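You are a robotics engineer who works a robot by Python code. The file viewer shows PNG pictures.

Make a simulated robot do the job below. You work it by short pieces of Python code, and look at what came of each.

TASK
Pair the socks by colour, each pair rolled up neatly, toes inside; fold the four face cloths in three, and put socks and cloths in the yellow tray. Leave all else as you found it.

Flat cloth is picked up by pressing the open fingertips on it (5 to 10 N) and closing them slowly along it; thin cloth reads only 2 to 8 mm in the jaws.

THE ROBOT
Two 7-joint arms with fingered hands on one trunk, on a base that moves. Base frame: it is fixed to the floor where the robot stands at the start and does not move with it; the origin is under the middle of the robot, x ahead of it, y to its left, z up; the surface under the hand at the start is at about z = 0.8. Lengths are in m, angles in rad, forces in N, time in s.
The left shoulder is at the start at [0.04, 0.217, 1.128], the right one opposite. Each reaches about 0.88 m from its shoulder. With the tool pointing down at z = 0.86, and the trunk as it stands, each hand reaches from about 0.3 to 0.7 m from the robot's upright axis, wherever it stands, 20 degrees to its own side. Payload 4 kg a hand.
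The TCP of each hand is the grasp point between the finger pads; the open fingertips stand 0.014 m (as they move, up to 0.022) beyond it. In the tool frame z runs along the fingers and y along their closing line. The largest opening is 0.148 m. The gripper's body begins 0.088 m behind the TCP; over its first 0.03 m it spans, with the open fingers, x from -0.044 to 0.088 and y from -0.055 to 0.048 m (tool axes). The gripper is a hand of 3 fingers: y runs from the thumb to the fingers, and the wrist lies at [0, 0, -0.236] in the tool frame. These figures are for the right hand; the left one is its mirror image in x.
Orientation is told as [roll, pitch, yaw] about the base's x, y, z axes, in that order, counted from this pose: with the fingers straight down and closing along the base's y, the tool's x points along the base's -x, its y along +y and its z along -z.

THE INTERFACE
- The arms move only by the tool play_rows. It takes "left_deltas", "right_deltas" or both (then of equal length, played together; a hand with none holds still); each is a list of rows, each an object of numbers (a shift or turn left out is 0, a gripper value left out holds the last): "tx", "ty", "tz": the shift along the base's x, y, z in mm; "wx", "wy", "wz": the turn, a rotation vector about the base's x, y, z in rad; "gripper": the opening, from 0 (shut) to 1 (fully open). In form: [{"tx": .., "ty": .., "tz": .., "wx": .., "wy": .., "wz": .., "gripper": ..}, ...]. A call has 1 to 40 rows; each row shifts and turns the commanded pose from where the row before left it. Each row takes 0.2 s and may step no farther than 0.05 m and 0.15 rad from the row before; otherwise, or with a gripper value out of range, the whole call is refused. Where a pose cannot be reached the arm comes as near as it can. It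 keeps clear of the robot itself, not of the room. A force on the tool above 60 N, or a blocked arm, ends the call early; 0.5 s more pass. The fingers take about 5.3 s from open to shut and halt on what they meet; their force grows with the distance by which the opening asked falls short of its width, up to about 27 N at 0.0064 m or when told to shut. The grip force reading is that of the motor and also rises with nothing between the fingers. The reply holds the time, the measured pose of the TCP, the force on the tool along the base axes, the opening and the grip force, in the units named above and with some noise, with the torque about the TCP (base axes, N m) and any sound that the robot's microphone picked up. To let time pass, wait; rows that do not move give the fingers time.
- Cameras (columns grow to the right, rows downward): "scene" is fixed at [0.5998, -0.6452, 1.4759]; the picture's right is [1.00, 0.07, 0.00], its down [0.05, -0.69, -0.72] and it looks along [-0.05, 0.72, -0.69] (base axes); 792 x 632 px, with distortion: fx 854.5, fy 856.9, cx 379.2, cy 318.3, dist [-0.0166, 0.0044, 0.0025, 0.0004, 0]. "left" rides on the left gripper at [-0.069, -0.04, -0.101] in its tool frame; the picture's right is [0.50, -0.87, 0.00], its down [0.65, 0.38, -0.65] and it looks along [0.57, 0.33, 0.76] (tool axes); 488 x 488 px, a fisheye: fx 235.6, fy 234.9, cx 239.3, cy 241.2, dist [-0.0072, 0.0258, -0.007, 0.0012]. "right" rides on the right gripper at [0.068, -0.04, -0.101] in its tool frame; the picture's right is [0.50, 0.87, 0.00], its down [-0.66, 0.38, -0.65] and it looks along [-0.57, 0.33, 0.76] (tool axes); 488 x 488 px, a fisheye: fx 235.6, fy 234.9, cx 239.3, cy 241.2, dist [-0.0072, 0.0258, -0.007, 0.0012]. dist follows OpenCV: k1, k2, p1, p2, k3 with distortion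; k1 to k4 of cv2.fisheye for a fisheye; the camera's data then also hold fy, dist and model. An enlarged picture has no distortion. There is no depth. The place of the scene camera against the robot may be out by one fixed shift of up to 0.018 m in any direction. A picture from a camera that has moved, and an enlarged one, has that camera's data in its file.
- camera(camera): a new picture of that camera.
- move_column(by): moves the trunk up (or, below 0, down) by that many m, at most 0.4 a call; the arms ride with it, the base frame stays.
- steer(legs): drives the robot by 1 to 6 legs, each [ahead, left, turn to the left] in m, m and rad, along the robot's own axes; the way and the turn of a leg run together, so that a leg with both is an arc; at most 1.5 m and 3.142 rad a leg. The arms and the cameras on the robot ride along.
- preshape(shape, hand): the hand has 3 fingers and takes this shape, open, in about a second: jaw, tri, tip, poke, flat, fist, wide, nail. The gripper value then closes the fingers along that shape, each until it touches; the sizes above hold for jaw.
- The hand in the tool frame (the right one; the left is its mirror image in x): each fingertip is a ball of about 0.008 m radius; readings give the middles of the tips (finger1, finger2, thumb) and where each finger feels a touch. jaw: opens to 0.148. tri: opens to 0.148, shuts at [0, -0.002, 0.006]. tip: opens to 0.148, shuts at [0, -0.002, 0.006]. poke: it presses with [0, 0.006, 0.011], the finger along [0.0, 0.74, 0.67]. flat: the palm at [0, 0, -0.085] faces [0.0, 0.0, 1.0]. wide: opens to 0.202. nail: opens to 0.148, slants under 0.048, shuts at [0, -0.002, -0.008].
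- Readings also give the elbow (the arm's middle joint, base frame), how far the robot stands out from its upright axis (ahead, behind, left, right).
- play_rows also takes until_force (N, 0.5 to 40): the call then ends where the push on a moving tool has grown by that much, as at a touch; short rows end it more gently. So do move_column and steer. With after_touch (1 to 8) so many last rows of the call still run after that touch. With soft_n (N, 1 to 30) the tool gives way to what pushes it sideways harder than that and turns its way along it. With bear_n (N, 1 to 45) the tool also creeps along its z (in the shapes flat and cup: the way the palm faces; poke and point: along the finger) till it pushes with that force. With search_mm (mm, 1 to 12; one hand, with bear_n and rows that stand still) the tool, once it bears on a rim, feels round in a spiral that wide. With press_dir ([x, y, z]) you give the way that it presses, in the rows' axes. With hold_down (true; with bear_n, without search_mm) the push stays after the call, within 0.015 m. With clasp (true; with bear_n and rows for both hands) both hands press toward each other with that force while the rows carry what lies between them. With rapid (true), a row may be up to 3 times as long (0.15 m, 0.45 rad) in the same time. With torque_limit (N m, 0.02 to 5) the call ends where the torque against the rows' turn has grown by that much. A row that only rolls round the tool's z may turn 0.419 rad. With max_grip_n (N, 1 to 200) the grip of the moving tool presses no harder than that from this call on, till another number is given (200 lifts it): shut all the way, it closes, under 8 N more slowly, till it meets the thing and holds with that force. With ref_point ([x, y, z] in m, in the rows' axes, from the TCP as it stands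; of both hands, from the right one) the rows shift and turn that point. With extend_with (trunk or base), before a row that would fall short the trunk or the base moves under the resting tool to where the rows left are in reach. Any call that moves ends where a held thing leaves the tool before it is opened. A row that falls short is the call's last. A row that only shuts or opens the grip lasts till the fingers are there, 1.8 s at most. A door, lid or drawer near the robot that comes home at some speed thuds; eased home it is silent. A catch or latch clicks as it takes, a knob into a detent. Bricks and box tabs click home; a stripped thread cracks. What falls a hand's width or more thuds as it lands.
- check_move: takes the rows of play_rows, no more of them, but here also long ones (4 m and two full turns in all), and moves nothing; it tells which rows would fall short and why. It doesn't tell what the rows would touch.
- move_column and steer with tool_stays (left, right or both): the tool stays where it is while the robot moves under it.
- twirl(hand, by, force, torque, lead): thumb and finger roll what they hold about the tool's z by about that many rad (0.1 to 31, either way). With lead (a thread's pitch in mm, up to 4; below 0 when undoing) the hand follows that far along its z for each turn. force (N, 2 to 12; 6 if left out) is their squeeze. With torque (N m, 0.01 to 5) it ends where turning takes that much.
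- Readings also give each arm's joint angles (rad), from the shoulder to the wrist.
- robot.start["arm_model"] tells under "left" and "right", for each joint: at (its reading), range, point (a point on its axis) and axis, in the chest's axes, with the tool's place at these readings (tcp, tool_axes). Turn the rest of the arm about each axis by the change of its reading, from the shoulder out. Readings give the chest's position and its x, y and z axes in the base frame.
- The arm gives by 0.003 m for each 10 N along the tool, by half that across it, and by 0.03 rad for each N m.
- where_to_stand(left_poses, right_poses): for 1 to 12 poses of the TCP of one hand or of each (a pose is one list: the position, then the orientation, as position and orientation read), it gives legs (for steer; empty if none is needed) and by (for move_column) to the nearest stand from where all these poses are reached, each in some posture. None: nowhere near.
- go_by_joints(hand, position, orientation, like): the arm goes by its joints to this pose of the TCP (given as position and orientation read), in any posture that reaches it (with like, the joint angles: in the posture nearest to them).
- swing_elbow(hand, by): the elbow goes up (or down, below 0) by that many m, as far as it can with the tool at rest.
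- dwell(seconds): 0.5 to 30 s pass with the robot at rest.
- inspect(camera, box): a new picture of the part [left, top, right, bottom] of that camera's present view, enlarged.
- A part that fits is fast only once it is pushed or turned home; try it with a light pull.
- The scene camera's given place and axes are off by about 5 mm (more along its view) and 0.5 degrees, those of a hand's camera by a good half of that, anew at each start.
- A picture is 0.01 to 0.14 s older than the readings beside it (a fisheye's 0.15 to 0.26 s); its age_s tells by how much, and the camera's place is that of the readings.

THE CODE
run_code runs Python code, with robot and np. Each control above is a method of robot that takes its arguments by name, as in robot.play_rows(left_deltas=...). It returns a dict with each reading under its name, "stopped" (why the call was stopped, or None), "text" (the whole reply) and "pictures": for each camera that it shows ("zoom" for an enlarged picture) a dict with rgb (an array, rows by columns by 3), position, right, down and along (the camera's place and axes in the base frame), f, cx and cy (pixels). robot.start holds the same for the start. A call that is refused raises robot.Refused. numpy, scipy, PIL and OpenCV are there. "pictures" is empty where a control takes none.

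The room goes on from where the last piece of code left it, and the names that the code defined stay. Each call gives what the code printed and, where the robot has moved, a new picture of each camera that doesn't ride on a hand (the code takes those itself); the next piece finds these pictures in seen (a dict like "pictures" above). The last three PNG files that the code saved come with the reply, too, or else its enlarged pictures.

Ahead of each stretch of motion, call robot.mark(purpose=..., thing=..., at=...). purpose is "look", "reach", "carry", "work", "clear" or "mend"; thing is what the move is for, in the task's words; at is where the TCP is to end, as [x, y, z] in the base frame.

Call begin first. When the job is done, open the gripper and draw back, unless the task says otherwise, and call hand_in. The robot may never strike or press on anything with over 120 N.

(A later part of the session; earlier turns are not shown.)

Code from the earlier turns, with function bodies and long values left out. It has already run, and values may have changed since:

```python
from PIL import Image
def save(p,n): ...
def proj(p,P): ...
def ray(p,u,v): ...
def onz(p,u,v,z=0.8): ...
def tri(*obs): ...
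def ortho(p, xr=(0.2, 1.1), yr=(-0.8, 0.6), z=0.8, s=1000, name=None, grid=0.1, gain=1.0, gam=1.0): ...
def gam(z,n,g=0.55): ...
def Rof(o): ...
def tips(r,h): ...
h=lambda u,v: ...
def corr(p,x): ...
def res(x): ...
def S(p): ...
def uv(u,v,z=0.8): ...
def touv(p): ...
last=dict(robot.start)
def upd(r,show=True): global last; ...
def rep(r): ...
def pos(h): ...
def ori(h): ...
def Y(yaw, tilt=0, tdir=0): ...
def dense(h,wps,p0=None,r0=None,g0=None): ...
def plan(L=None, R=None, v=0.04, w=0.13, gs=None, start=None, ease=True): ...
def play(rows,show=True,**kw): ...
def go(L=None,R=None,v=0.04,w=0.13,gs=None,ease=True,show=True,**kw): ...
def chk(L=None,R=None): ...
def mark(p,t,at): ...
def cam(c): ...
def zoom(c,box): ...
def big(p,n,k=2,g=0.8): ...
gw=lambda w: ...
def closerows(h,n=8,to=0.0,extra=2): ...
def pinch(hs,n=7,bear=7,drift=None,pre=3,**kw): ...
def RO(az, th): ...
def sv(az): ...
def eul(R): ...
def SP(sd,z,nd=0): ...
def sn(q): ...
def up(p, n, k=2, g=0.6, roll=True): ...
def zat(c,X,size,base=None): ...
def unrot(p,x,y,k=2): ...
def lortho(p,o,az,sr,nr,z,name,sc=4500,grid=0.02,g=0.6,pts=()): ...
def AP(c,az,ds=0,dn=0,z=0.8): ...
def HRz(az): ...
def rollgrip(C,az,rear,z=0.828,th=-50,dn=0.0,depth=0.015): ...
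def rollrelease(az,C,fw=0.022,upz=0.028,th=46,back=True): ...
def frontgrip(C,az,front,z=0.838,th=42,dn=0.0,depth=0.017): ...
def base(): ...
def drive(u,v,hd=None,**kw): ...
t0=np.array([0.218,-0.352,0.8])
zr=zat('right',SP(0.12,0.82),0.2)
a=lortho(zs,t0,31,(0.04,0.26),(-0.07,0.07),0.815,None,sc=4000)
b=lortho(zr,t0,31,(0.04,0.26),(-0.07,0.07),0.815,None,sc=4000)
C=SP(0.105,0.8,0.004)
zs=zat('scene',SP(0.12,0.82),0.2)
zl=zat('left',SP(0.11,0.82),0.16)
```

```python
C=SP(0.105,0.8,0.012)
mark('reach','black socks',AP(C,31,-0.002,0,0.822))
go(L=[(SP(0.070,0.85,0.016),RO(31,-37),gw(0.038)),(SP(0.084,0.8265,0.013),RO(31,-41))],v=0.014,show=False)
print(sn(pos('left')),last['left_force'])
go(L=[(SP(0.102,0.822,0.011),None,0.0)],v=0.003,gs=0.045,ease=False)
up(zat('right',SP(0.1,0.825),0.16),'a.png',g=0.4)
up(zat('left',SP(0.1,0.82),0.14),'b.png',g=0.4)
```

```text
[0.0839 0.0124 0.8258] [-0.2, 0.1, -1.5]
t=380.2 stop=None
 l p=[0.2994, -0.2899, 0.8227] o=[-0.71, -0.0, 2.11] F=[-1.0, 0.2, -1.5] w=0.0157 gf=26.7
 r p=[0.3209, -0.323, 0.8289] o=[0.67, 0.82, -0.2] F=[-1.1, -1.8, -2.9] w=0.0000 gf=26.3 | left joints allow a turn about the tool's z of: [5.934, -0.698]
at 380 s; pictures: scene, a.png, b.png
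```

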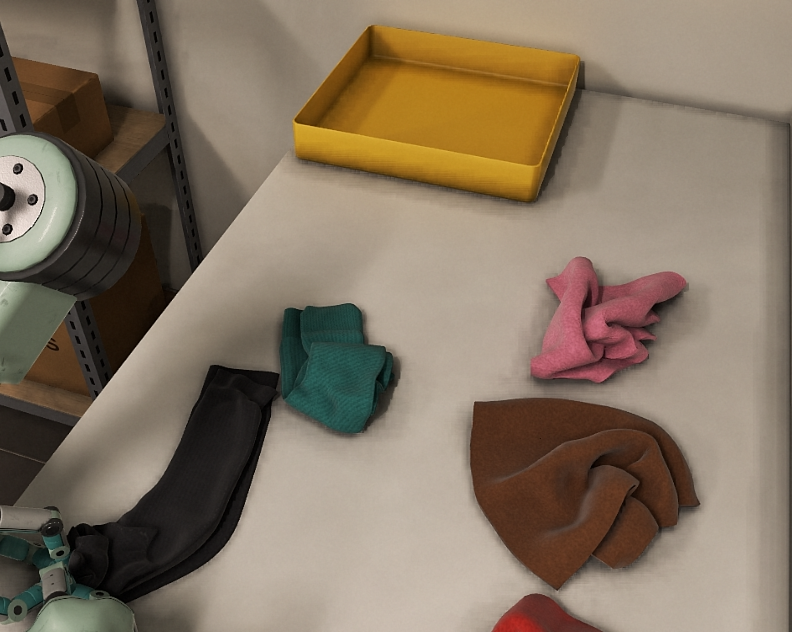

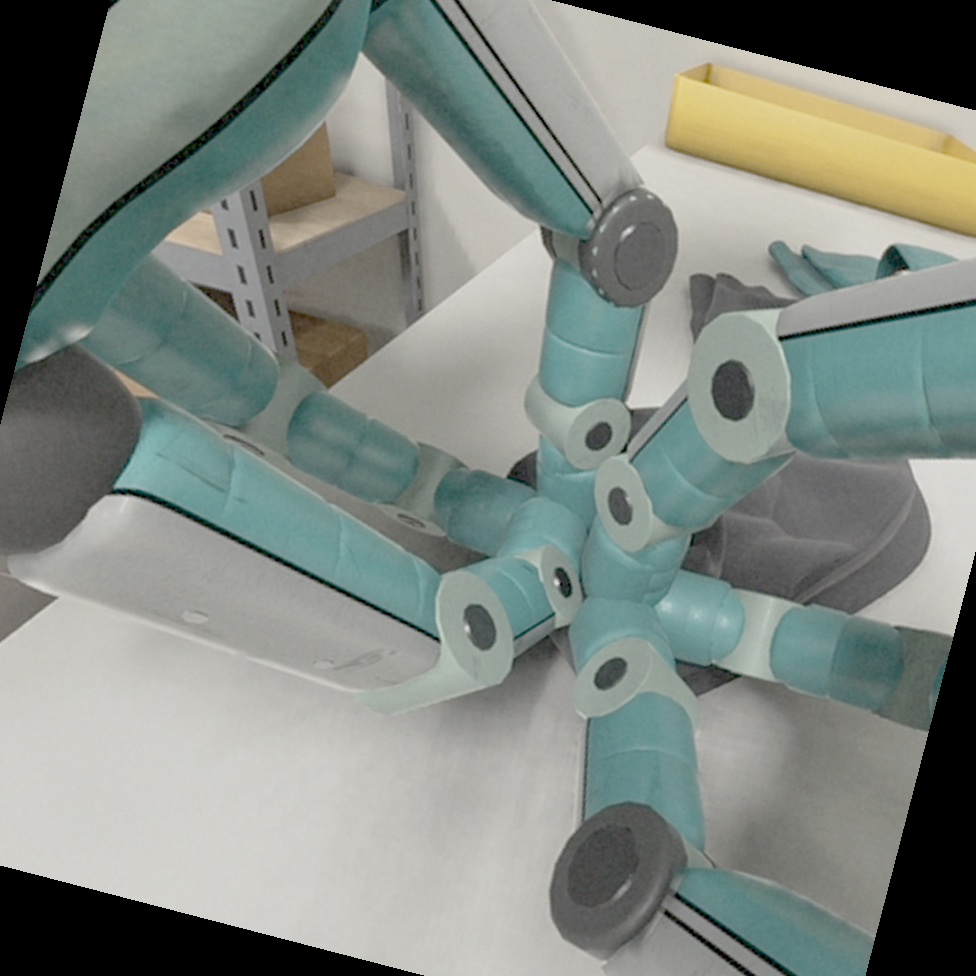

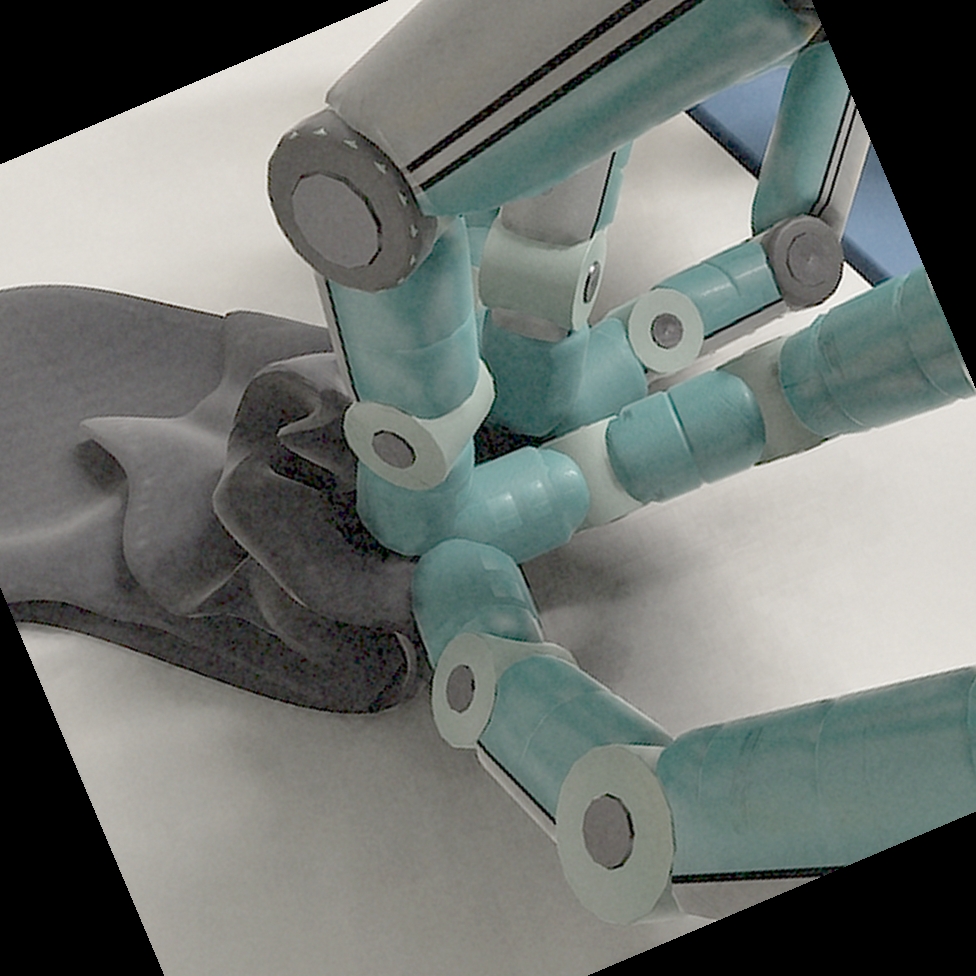

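```python
mark('work','black socks',SP(0.172,0.839,0.009))
Lw=[(SP(0.102,0.826,0.011),RO(31,-40)),(SP(0.108,0.842,0.011),RO(31,-20)),(SP(0.125,0.855,0.010),RO(31,8)),(SP(0.15,0.856,0.009),RO(32,36)),(SP(0.17,0.841,0.009),RO(33,56))]
Rw=[(SP(0.104,0.842,-0.05),HRz(31)),(SP(0.11,0.852,-0.08),HRz(31)),(SP(0.12,0.858,-0.095),HRz(31)),(SP(0.135,0.86,-0.095),HRz(31)),(SP(0.145,0.86,-0.085),HRz(31))]
r=go(L=Lw,R=Rw,v=0.014)
zs=zat('scene',SP(0.16,0.82),0.2)
up(zat('right',SP(0.15,0.825),0.16),'a.png',g=0.4)
up(zat('left',SP(0.15,0.82),0.14),'b.png',g=0.4)
lortho(zs,t0,31,(0.08,0.3),(-0.07,0.07),0.82,'c.png',sc=4200,g=0.45)
```

```text
t=384.5 stop=None
 l p=[0.3598, -0.2559, 0.8408] o=[0.98, 0.0, 2.14] F=[1.6, -2.0, -0.2] w=0.0150 gf=26.4
 r p=[0.387, -0.35, 0.86] o=[0.68, 0.83, -0.2] F=[-1.1, -2.4, -3.1] w=0.0006 gf=2.7 | left joints allow a turn about the tool's z of: [3.491, -2.443] ; right joints allow a turn about the tool's z of: [1.222, -4.887]
at 385 s; pictures: scene, a.png, b.png, c.png
```

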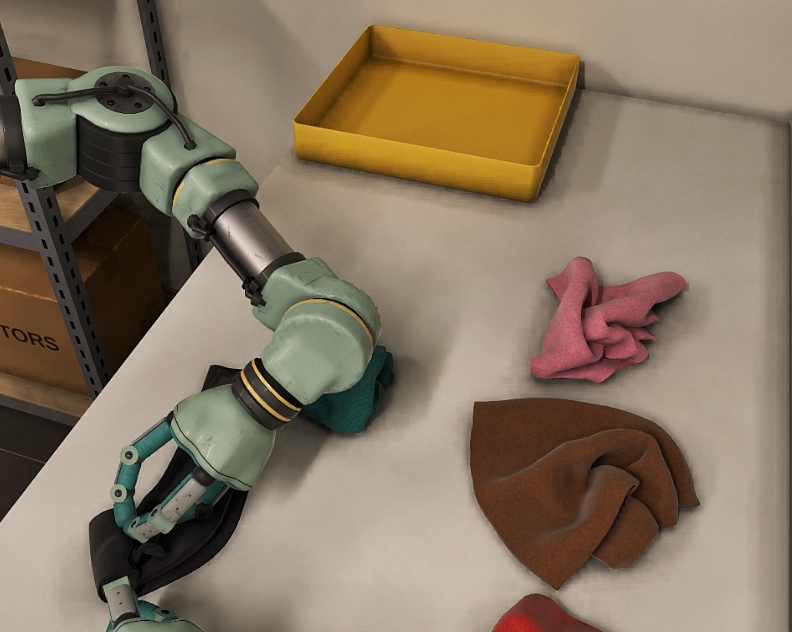

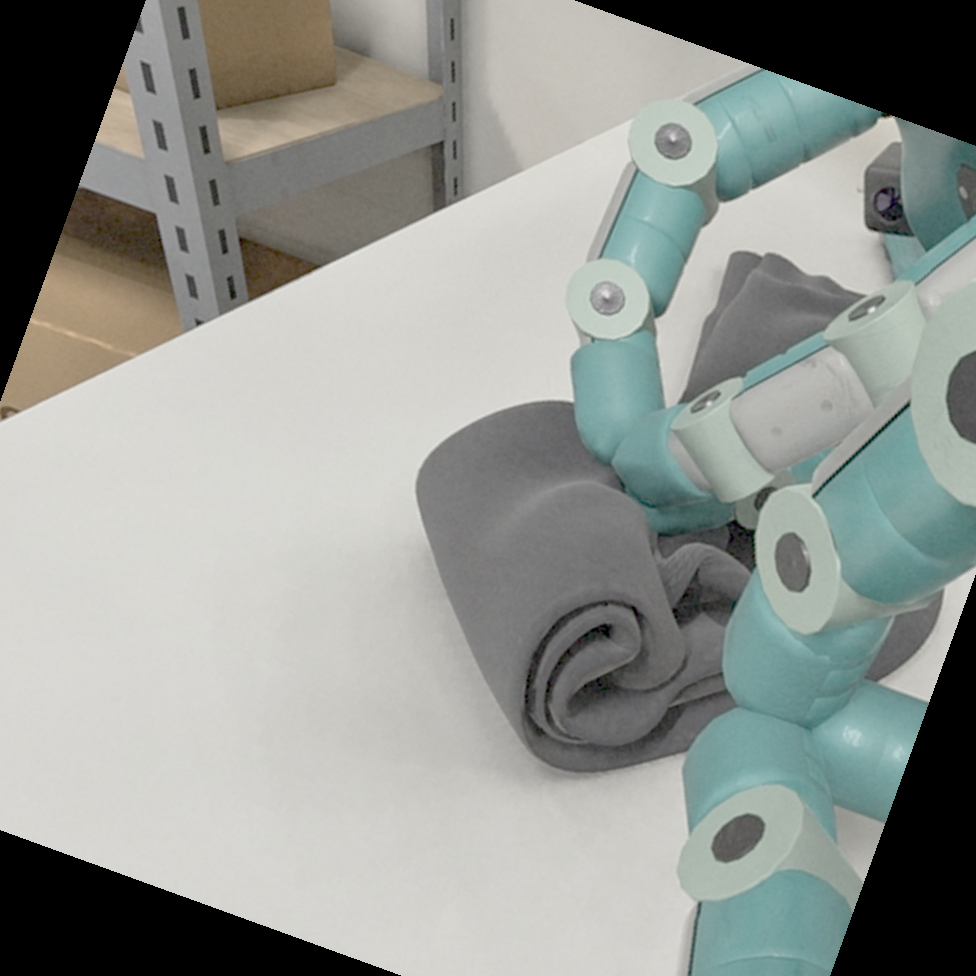

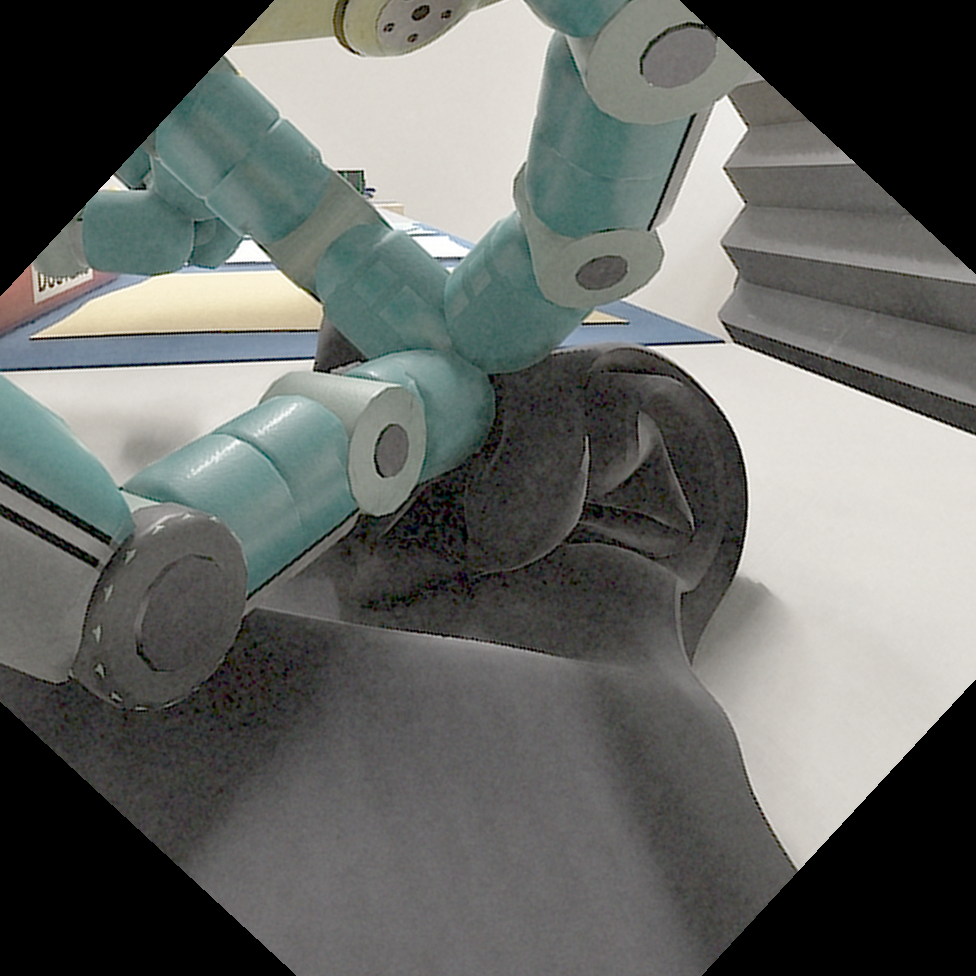

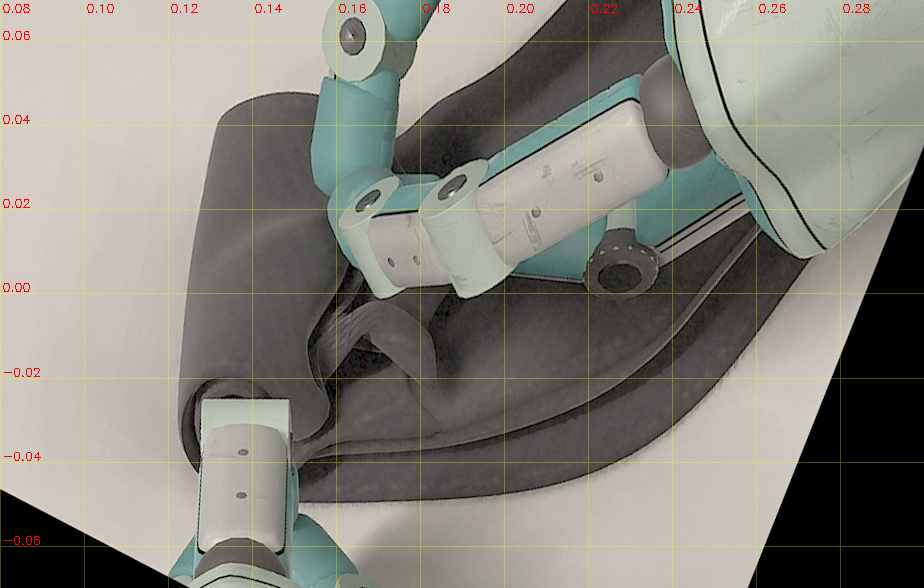

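```python
mark('work','black socks',SP(0.175,0.838,0.014))
r=go(L=[(SP(0.174,0.839,0.013),RO(40,56)),(SP(0.175,0.838,0.015),RO(43,56)),(SP(0.175,0.838,0.015),RO(43,56))],
     R=[(SP(0.148,0.862,-0.055),HRz(33)),(SP(0.149,0.855,-0.031),HRz(35)),(SP(0.149,0.842,-0.026),HRz(35))],v=0.014)
zs=zat('scene',SP(0.16,0.82),0.2)
up(zat('right',SP(0.15,0.825),0.16),'a.png',g=0.4)
up(zat('left',SP(0.15,0.82),0.14),'b.png',g=0.4)
lortho(zs,t0,31,(0.08,0.3),(-0.07,0.07),0.82,'c.png',sc=4200,g=0.45)
```

```text
t=386.6 stop=None
 l p=[0.3601, -0.2489, 0.8381] o=[0.98, -0.0, 2.33] F=[1.6, -1.3, -0.3] w=0.0150 gf=26.8
 r p=[0.3589, -0.297, 0.8424] o=[0.67, 0.82, -0.14] F=[-1.3, -2.5, -2.1] w=0.0001 gf=27.0 | left joints allow a turn about the tool's z of: [3.84, -2.269] ; right joints allow a turn about the tool's z of: [1.047, -4.887]
at 387 s; pictures: scene, a.png, b.png, c.png
```

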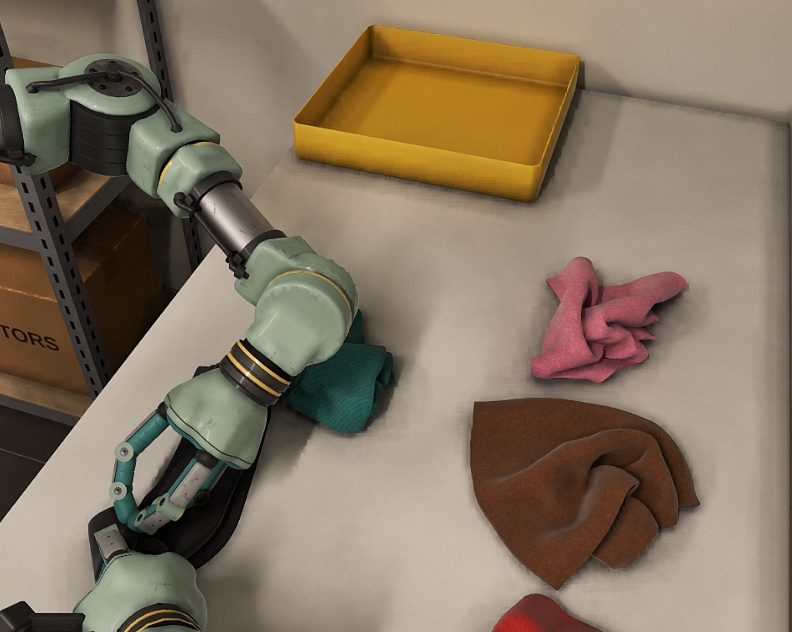

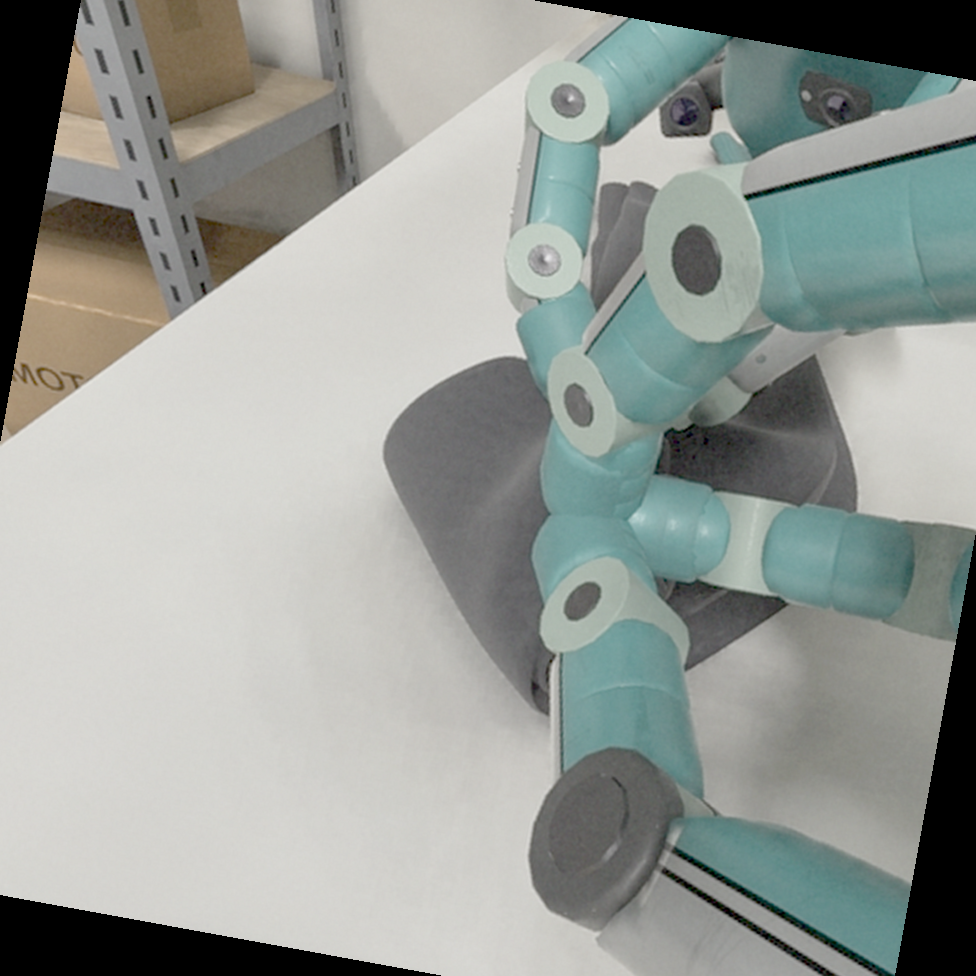

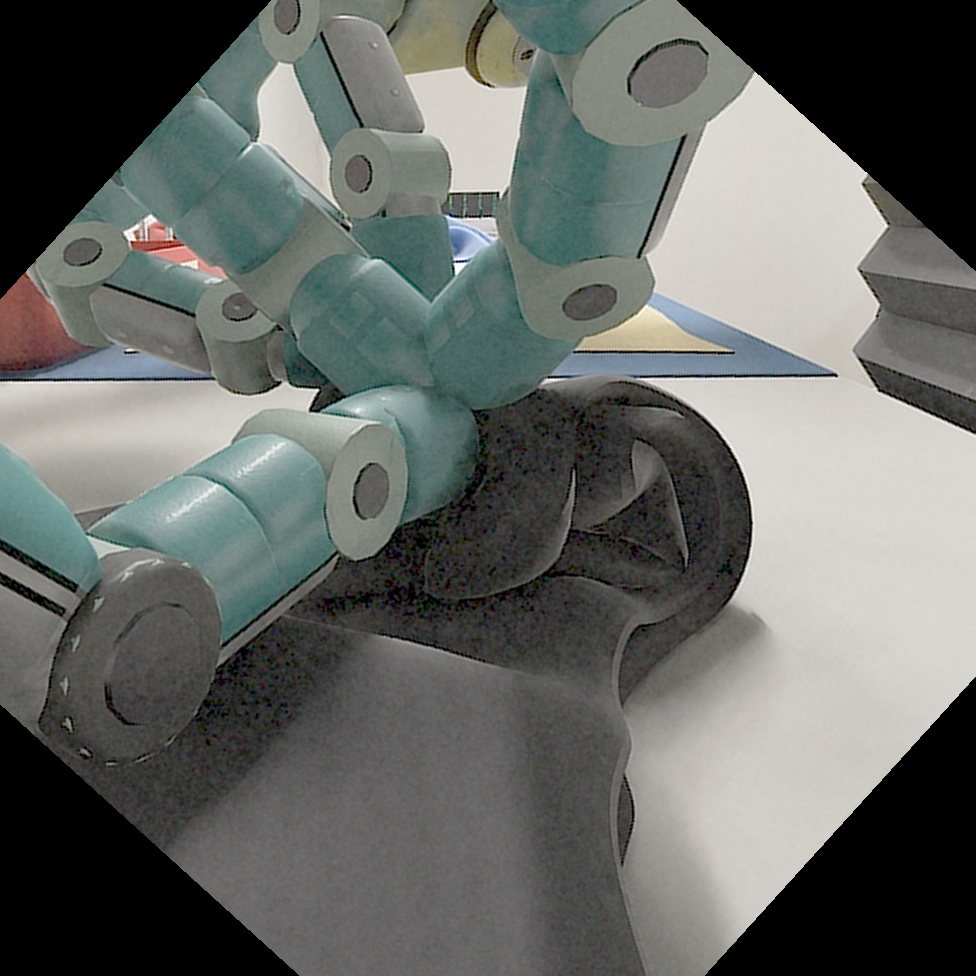

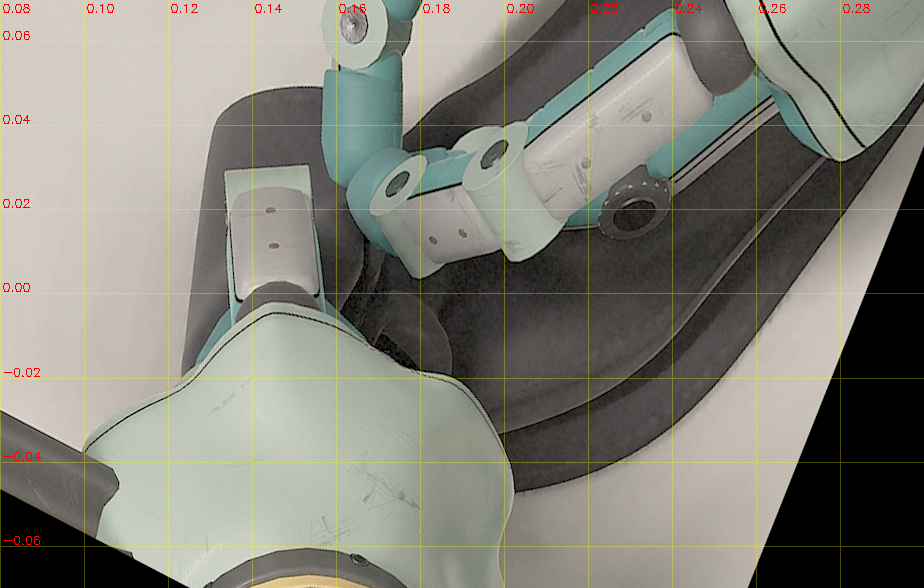

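```python
C=SP(0.147,0.8,0.006)
rollrelease(36,C)
zl=zat('left',SP(0.15,0.82),0.16)
up(zat('right',SP(0.145,0.825),0.16),'a.png',g=0.4)
up(zl,'b.png',g=0.4)
lortho(zl,t0,31,(0.08,0.28),(-0.07,0.09),0.822,'c.png',sc=4500,g=0.45)
```

```text
t=391.2 stop=None
 l p=[0.3208, -0.2863, 0.9006] o=[-0.38, 0.0, 2.2] F=[0.4, -0.1, -0.2] w=0.0400 gf=0.0
 r p=[0.3588, -0.2968, 0.8424] o=[0.67, 0.82, -0.14] F=[-2.0, -2.6, -2.5] w=0.0000 gf=27.5 | left joints allow a turn about the tool's z of: [5.585, -1.396]
at 392 s; pictures: scene, a.png, b.png, c.png
```

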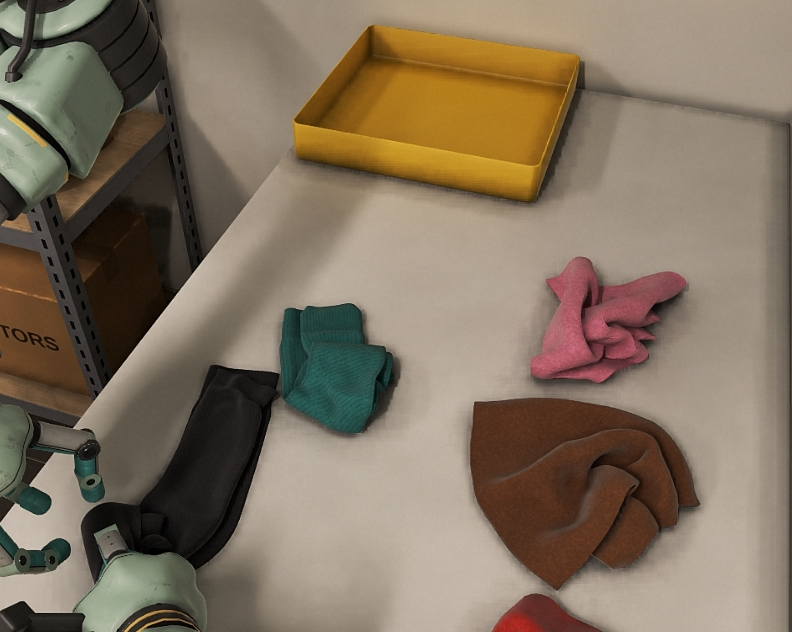

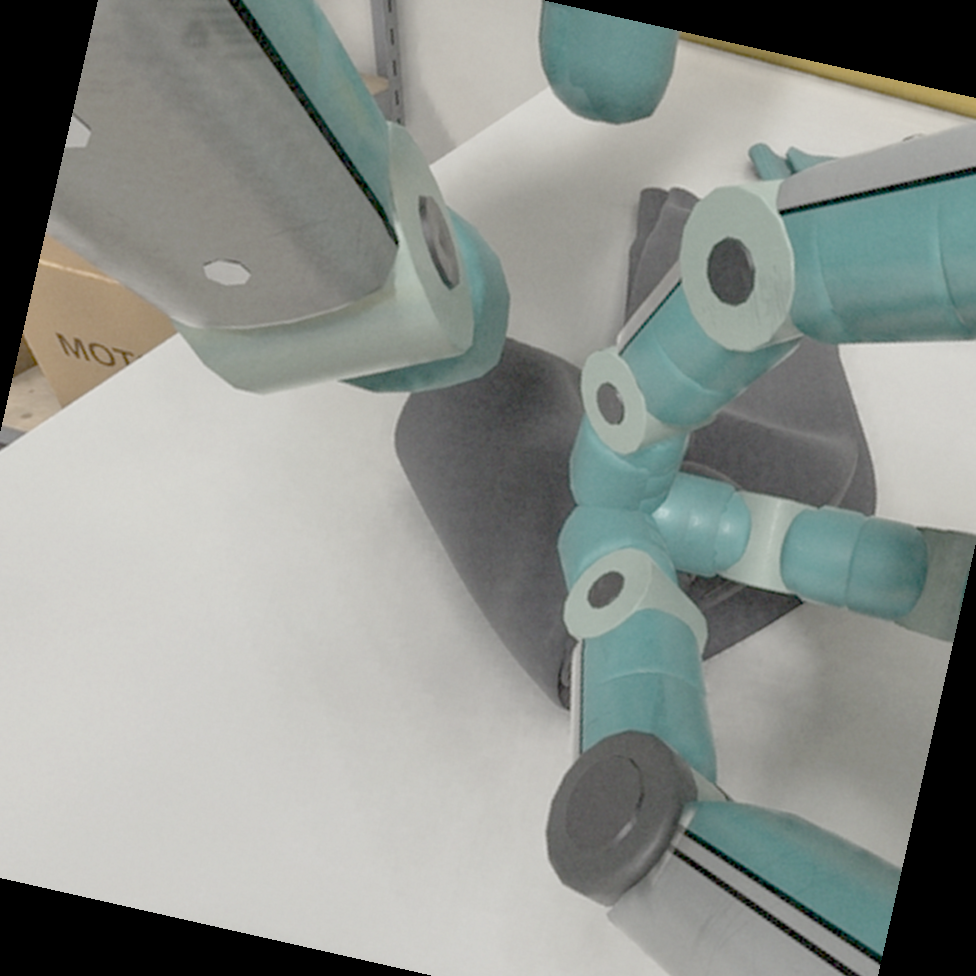

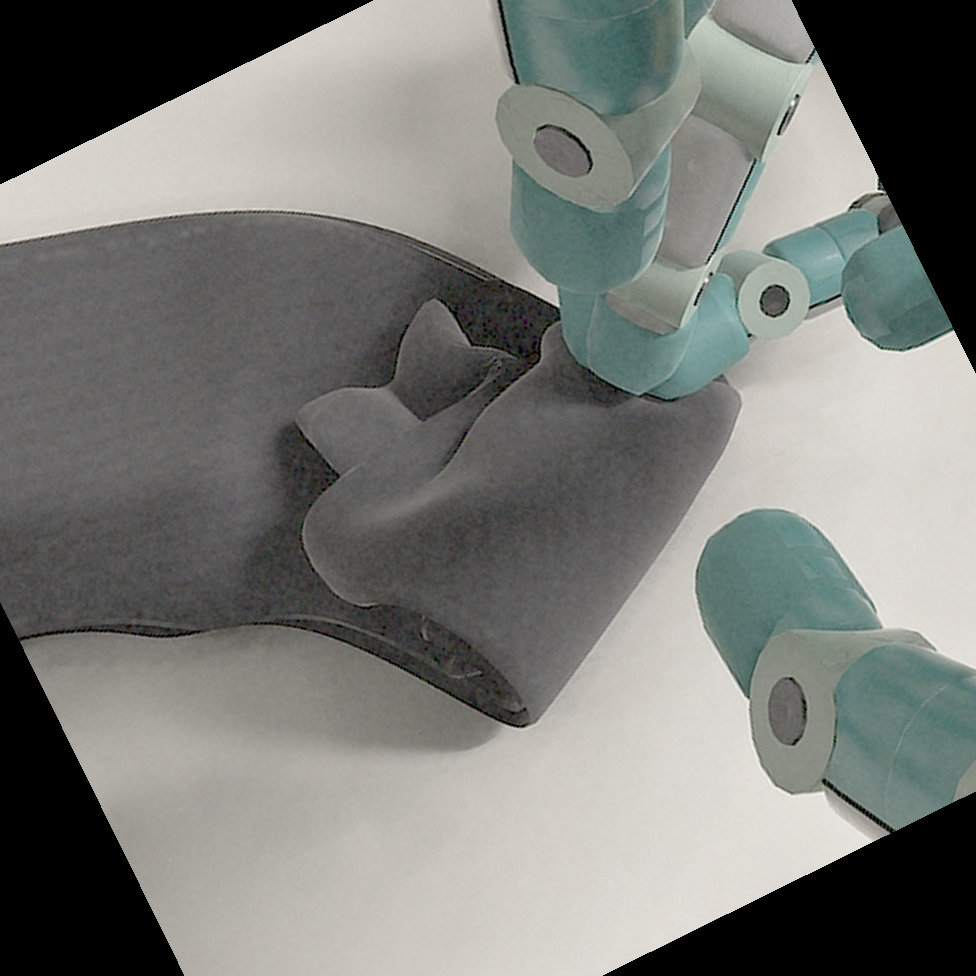

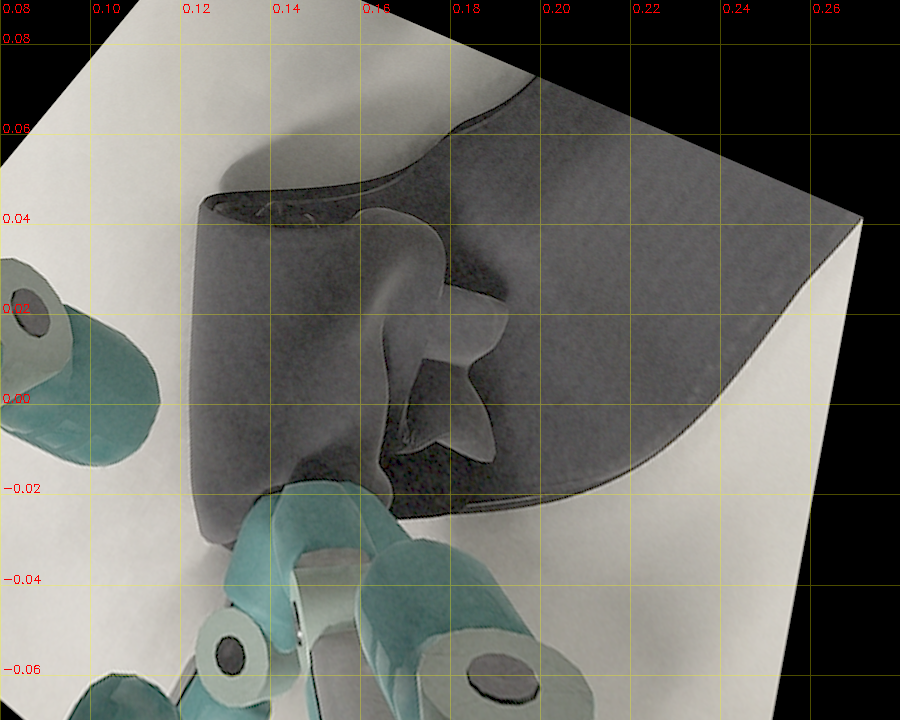

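```python
C=SP(0.147,0.8,0.010)
rollgrip(C,31,-0.025,z=0.829,th=-46,depth=0.016)
up(zat('left',SP(0.14,0.82),0.14),'b.png',g=0.4)
```

```text
t=395.8 stop=None
 l p=[0.3302, -0.2722, 0.8249] o=[-0.8, -0.01, 2.11] F=[-1.3, -0.1, -1.7] w=0.0094 gf=26.4
 r p=[0.3587, -0.2974, 0.8425] o=[0.67, 0.82, -0.14] F=[-1.9, -2.3, -2.6] w=0.0000 gf=27.3 | left joints allow a turn about the tool's z of: [5.76, -0.698]
at 397 s; pictures: scene, b.png
```

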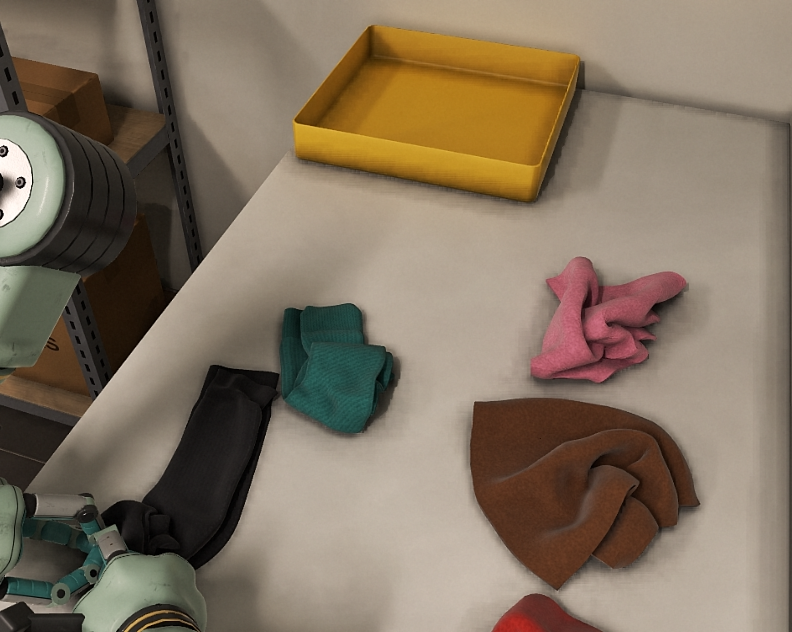

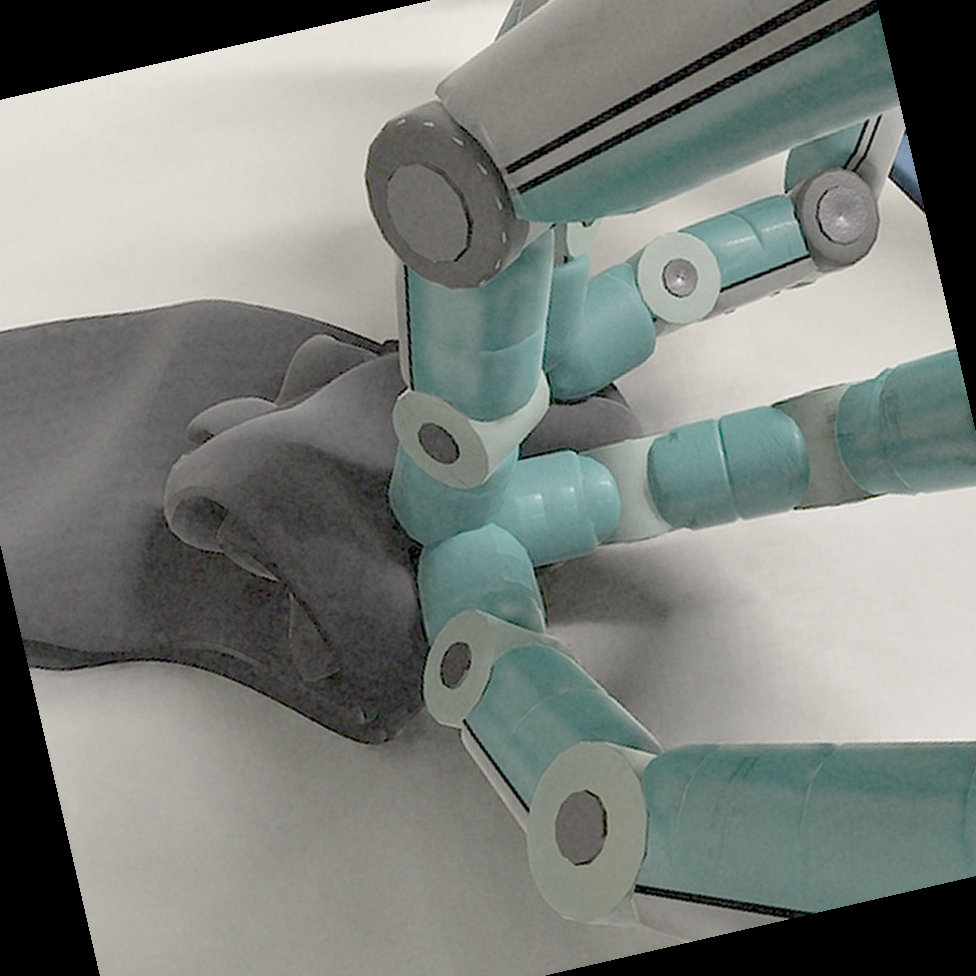

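```python
mark('work','black socks',SP(0.226,0.841,0.024))
Lw=[(SP(0.138,0.829,0.010),RO(31,-45)),(SP(0.146,0.848,0.010),RO(35,-22)),(SP(0.168,0.862,0.009),RO(43,8)),(SP(0.20,0.861,0.013),RO(52,36)),(SP(0.226,0.843,0.024),RO(60,56))]
Rw=[(SP(0.15,0.858,-0.048),HRz(35)),(SP(0.155,0.866,-0.08),HRz(35)),(SP(0.165,0.868,-0.10),HRz(35)),(SP(0.175,0.868,-0.10),HRz(38)),(SP(0.185,0.868,-0.09),HRz(42))]
r=go(L=Lw,R=Rw,v=0.014)
zs=zat('scene',SP(0.2,0.82,0.01),0.2)
up(zat('right',SP(0.195,0.825,0.01),0.16),'a.png',g=0.4)
up(zat('left',SP(0.195,0.82,0.01),0.14),'b.png',g=0.4)
lortho(zs,t0,31,(0.1,0.32),(-0.07,0.09),0.82,'c.png',sc=4200,g=0.45)
```

```text
t=398.8 stop=stopped in row 7 (left hand): the held thing left the tool; the commanded pose is now the measured one
 l p=[0.3415, -0.2661, 0.8518] o=[-0.28, 0.01, 2.21] F=[0.1, 0.2, -0.9] w=0.0000 gf=0.0
 r p=[0.3993, -0.3437, 0.8655] o=[0.68, 0.82, -0.13] F=[-2.0, -1.1, -3.9] w=0.0000 gf=2.6 | left joints allow a turn about the tool's z of: [5.411, -1.396] ; right joints allow a turn about the tool's z of: [1.396, -4.538] ; stopped in row 7 (left hand): the held thing left the tool; the commanded pose is now the measured one
at 399 s; pictures: scene, a.png, b.png, c.png
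```

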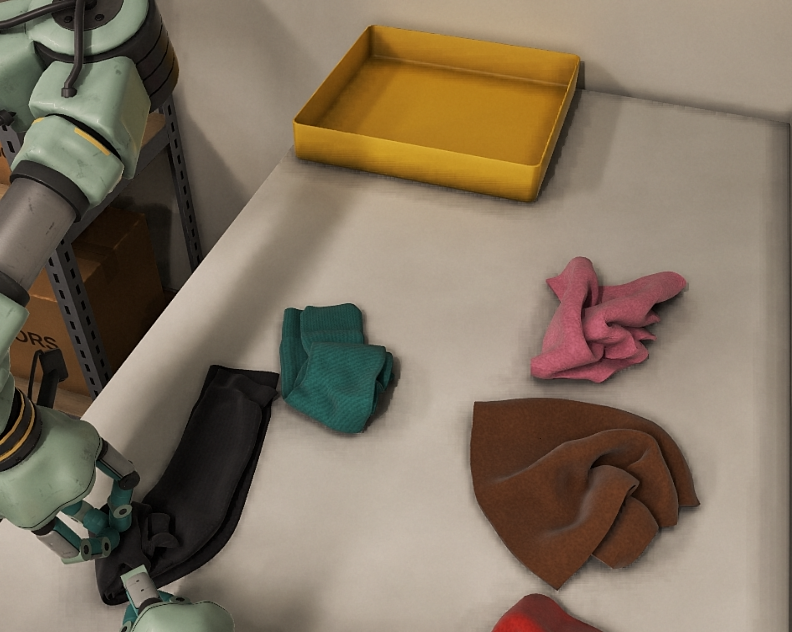

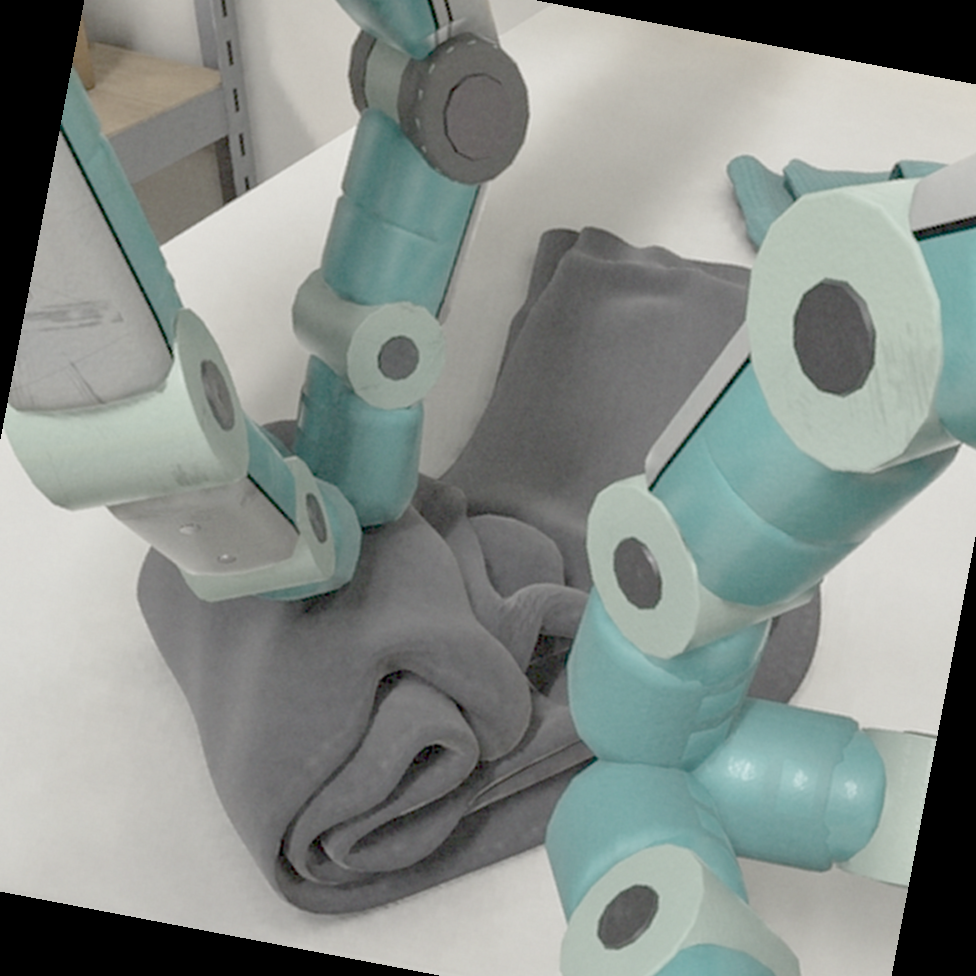

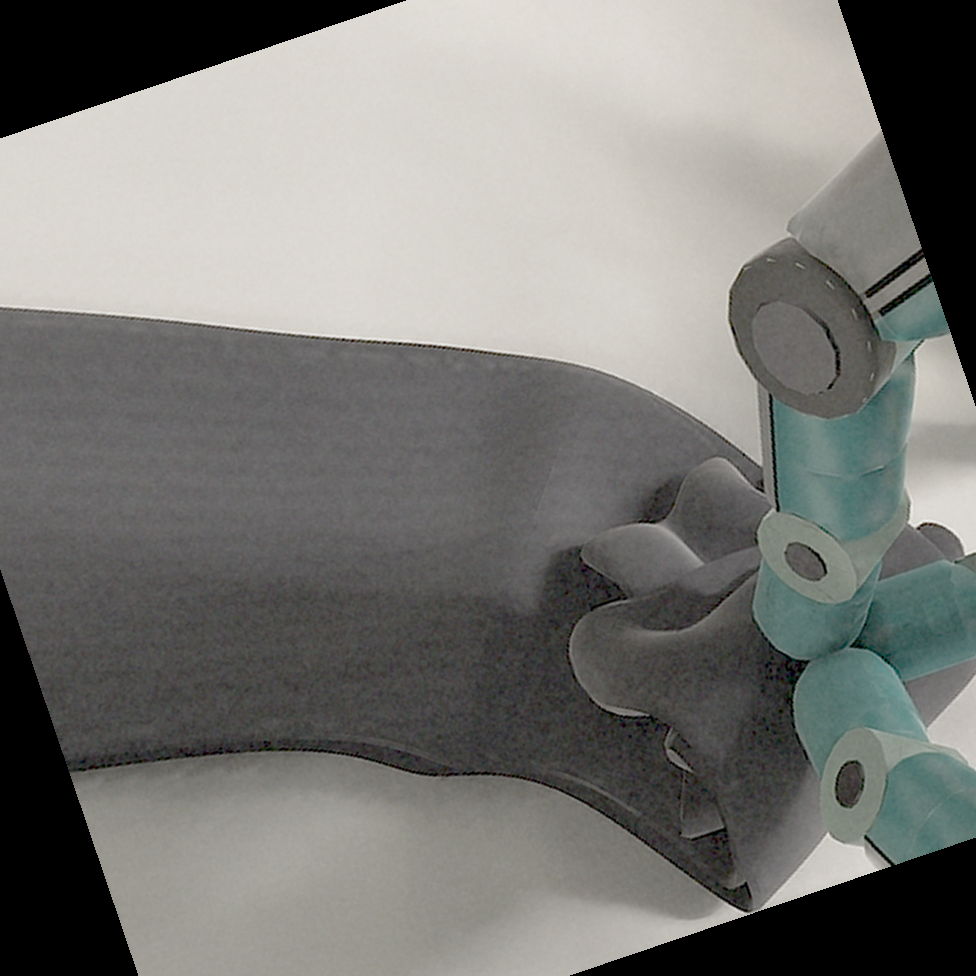

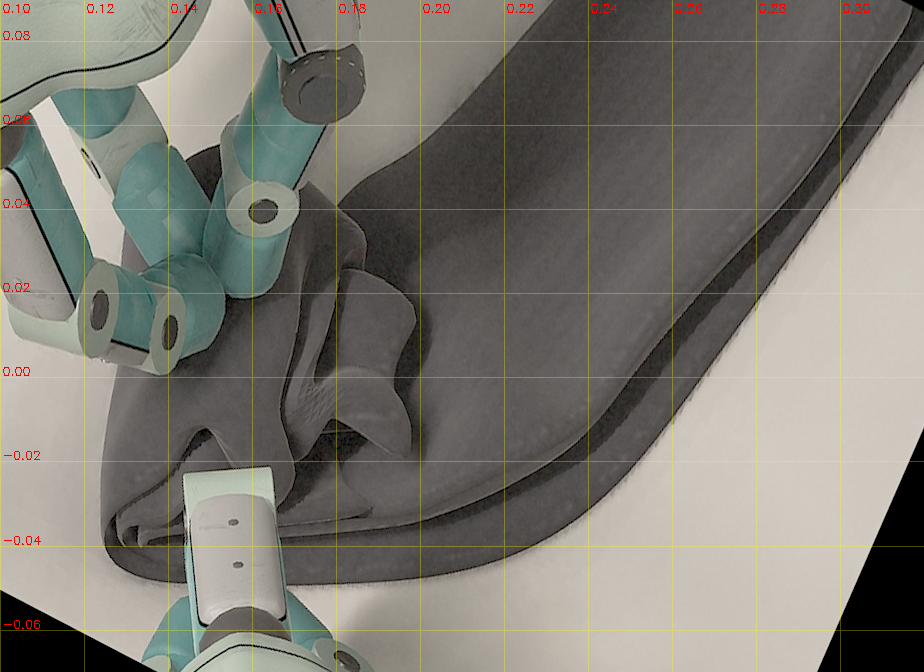

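```python
mark('mend','black socks',SP(0.145,0.823,0.010))
go(R=[(SP(0.150,0.858,-0.036),HRz(35)),(SP(0.150,0.840,-0.028),HRz(35))],v=0.016,show=False)
go(L=[(SP(0.132,0.860,0.012),RO(32,-28),gw(0.025)),(SP(0.112,0.848,0.013),RO(32,-41),gw(0.046)),(SP(0.120,0.829,0.012),RO(32,-45))],v=0.012,gs=0.06)
zl=zat('left',SP(0.14,0.82),0.14)
up(zl,'b.png',g=0.4)
up(zat('right',SP(0.14,0.825,0.01),0.16),'a.png',g=0.4)
print(last['left_fingertips'],sn(pos('left')),[sn(t) for t in tips(last,'left')])
```

```text
t=403.0 stop=None
 l p=[0.3155, -0.2811, 0.8297] o=[-0.79, 0.0, 2.13] F=[-0.4, 0.3, -1.2] w=0.0447 gf=0.0
 r p=[0.3588, -0.2999, 0.8405] o=[0.68, 0.82, -0.13] F=[-1.7, -1.8, -2.2] w=0.0000 gf=27.1 | left joints allow a turn about the tool's z of: [5.76, -0.698]
[[-0.0274, 0.0157, 0.0061], [0.0266, 0.0145, 0.0055], [0.0001, -0.031, 0.0061]] [0.1201 0.0106 0.8297] [array([0.1129, 0.0378, 0.8142]), array([ 0.1142, -0.0162,  0.8157]), array([0.1463, 0.011 , 0.8473])]
at 403 s; pictures: scene, b.png, a.png
```

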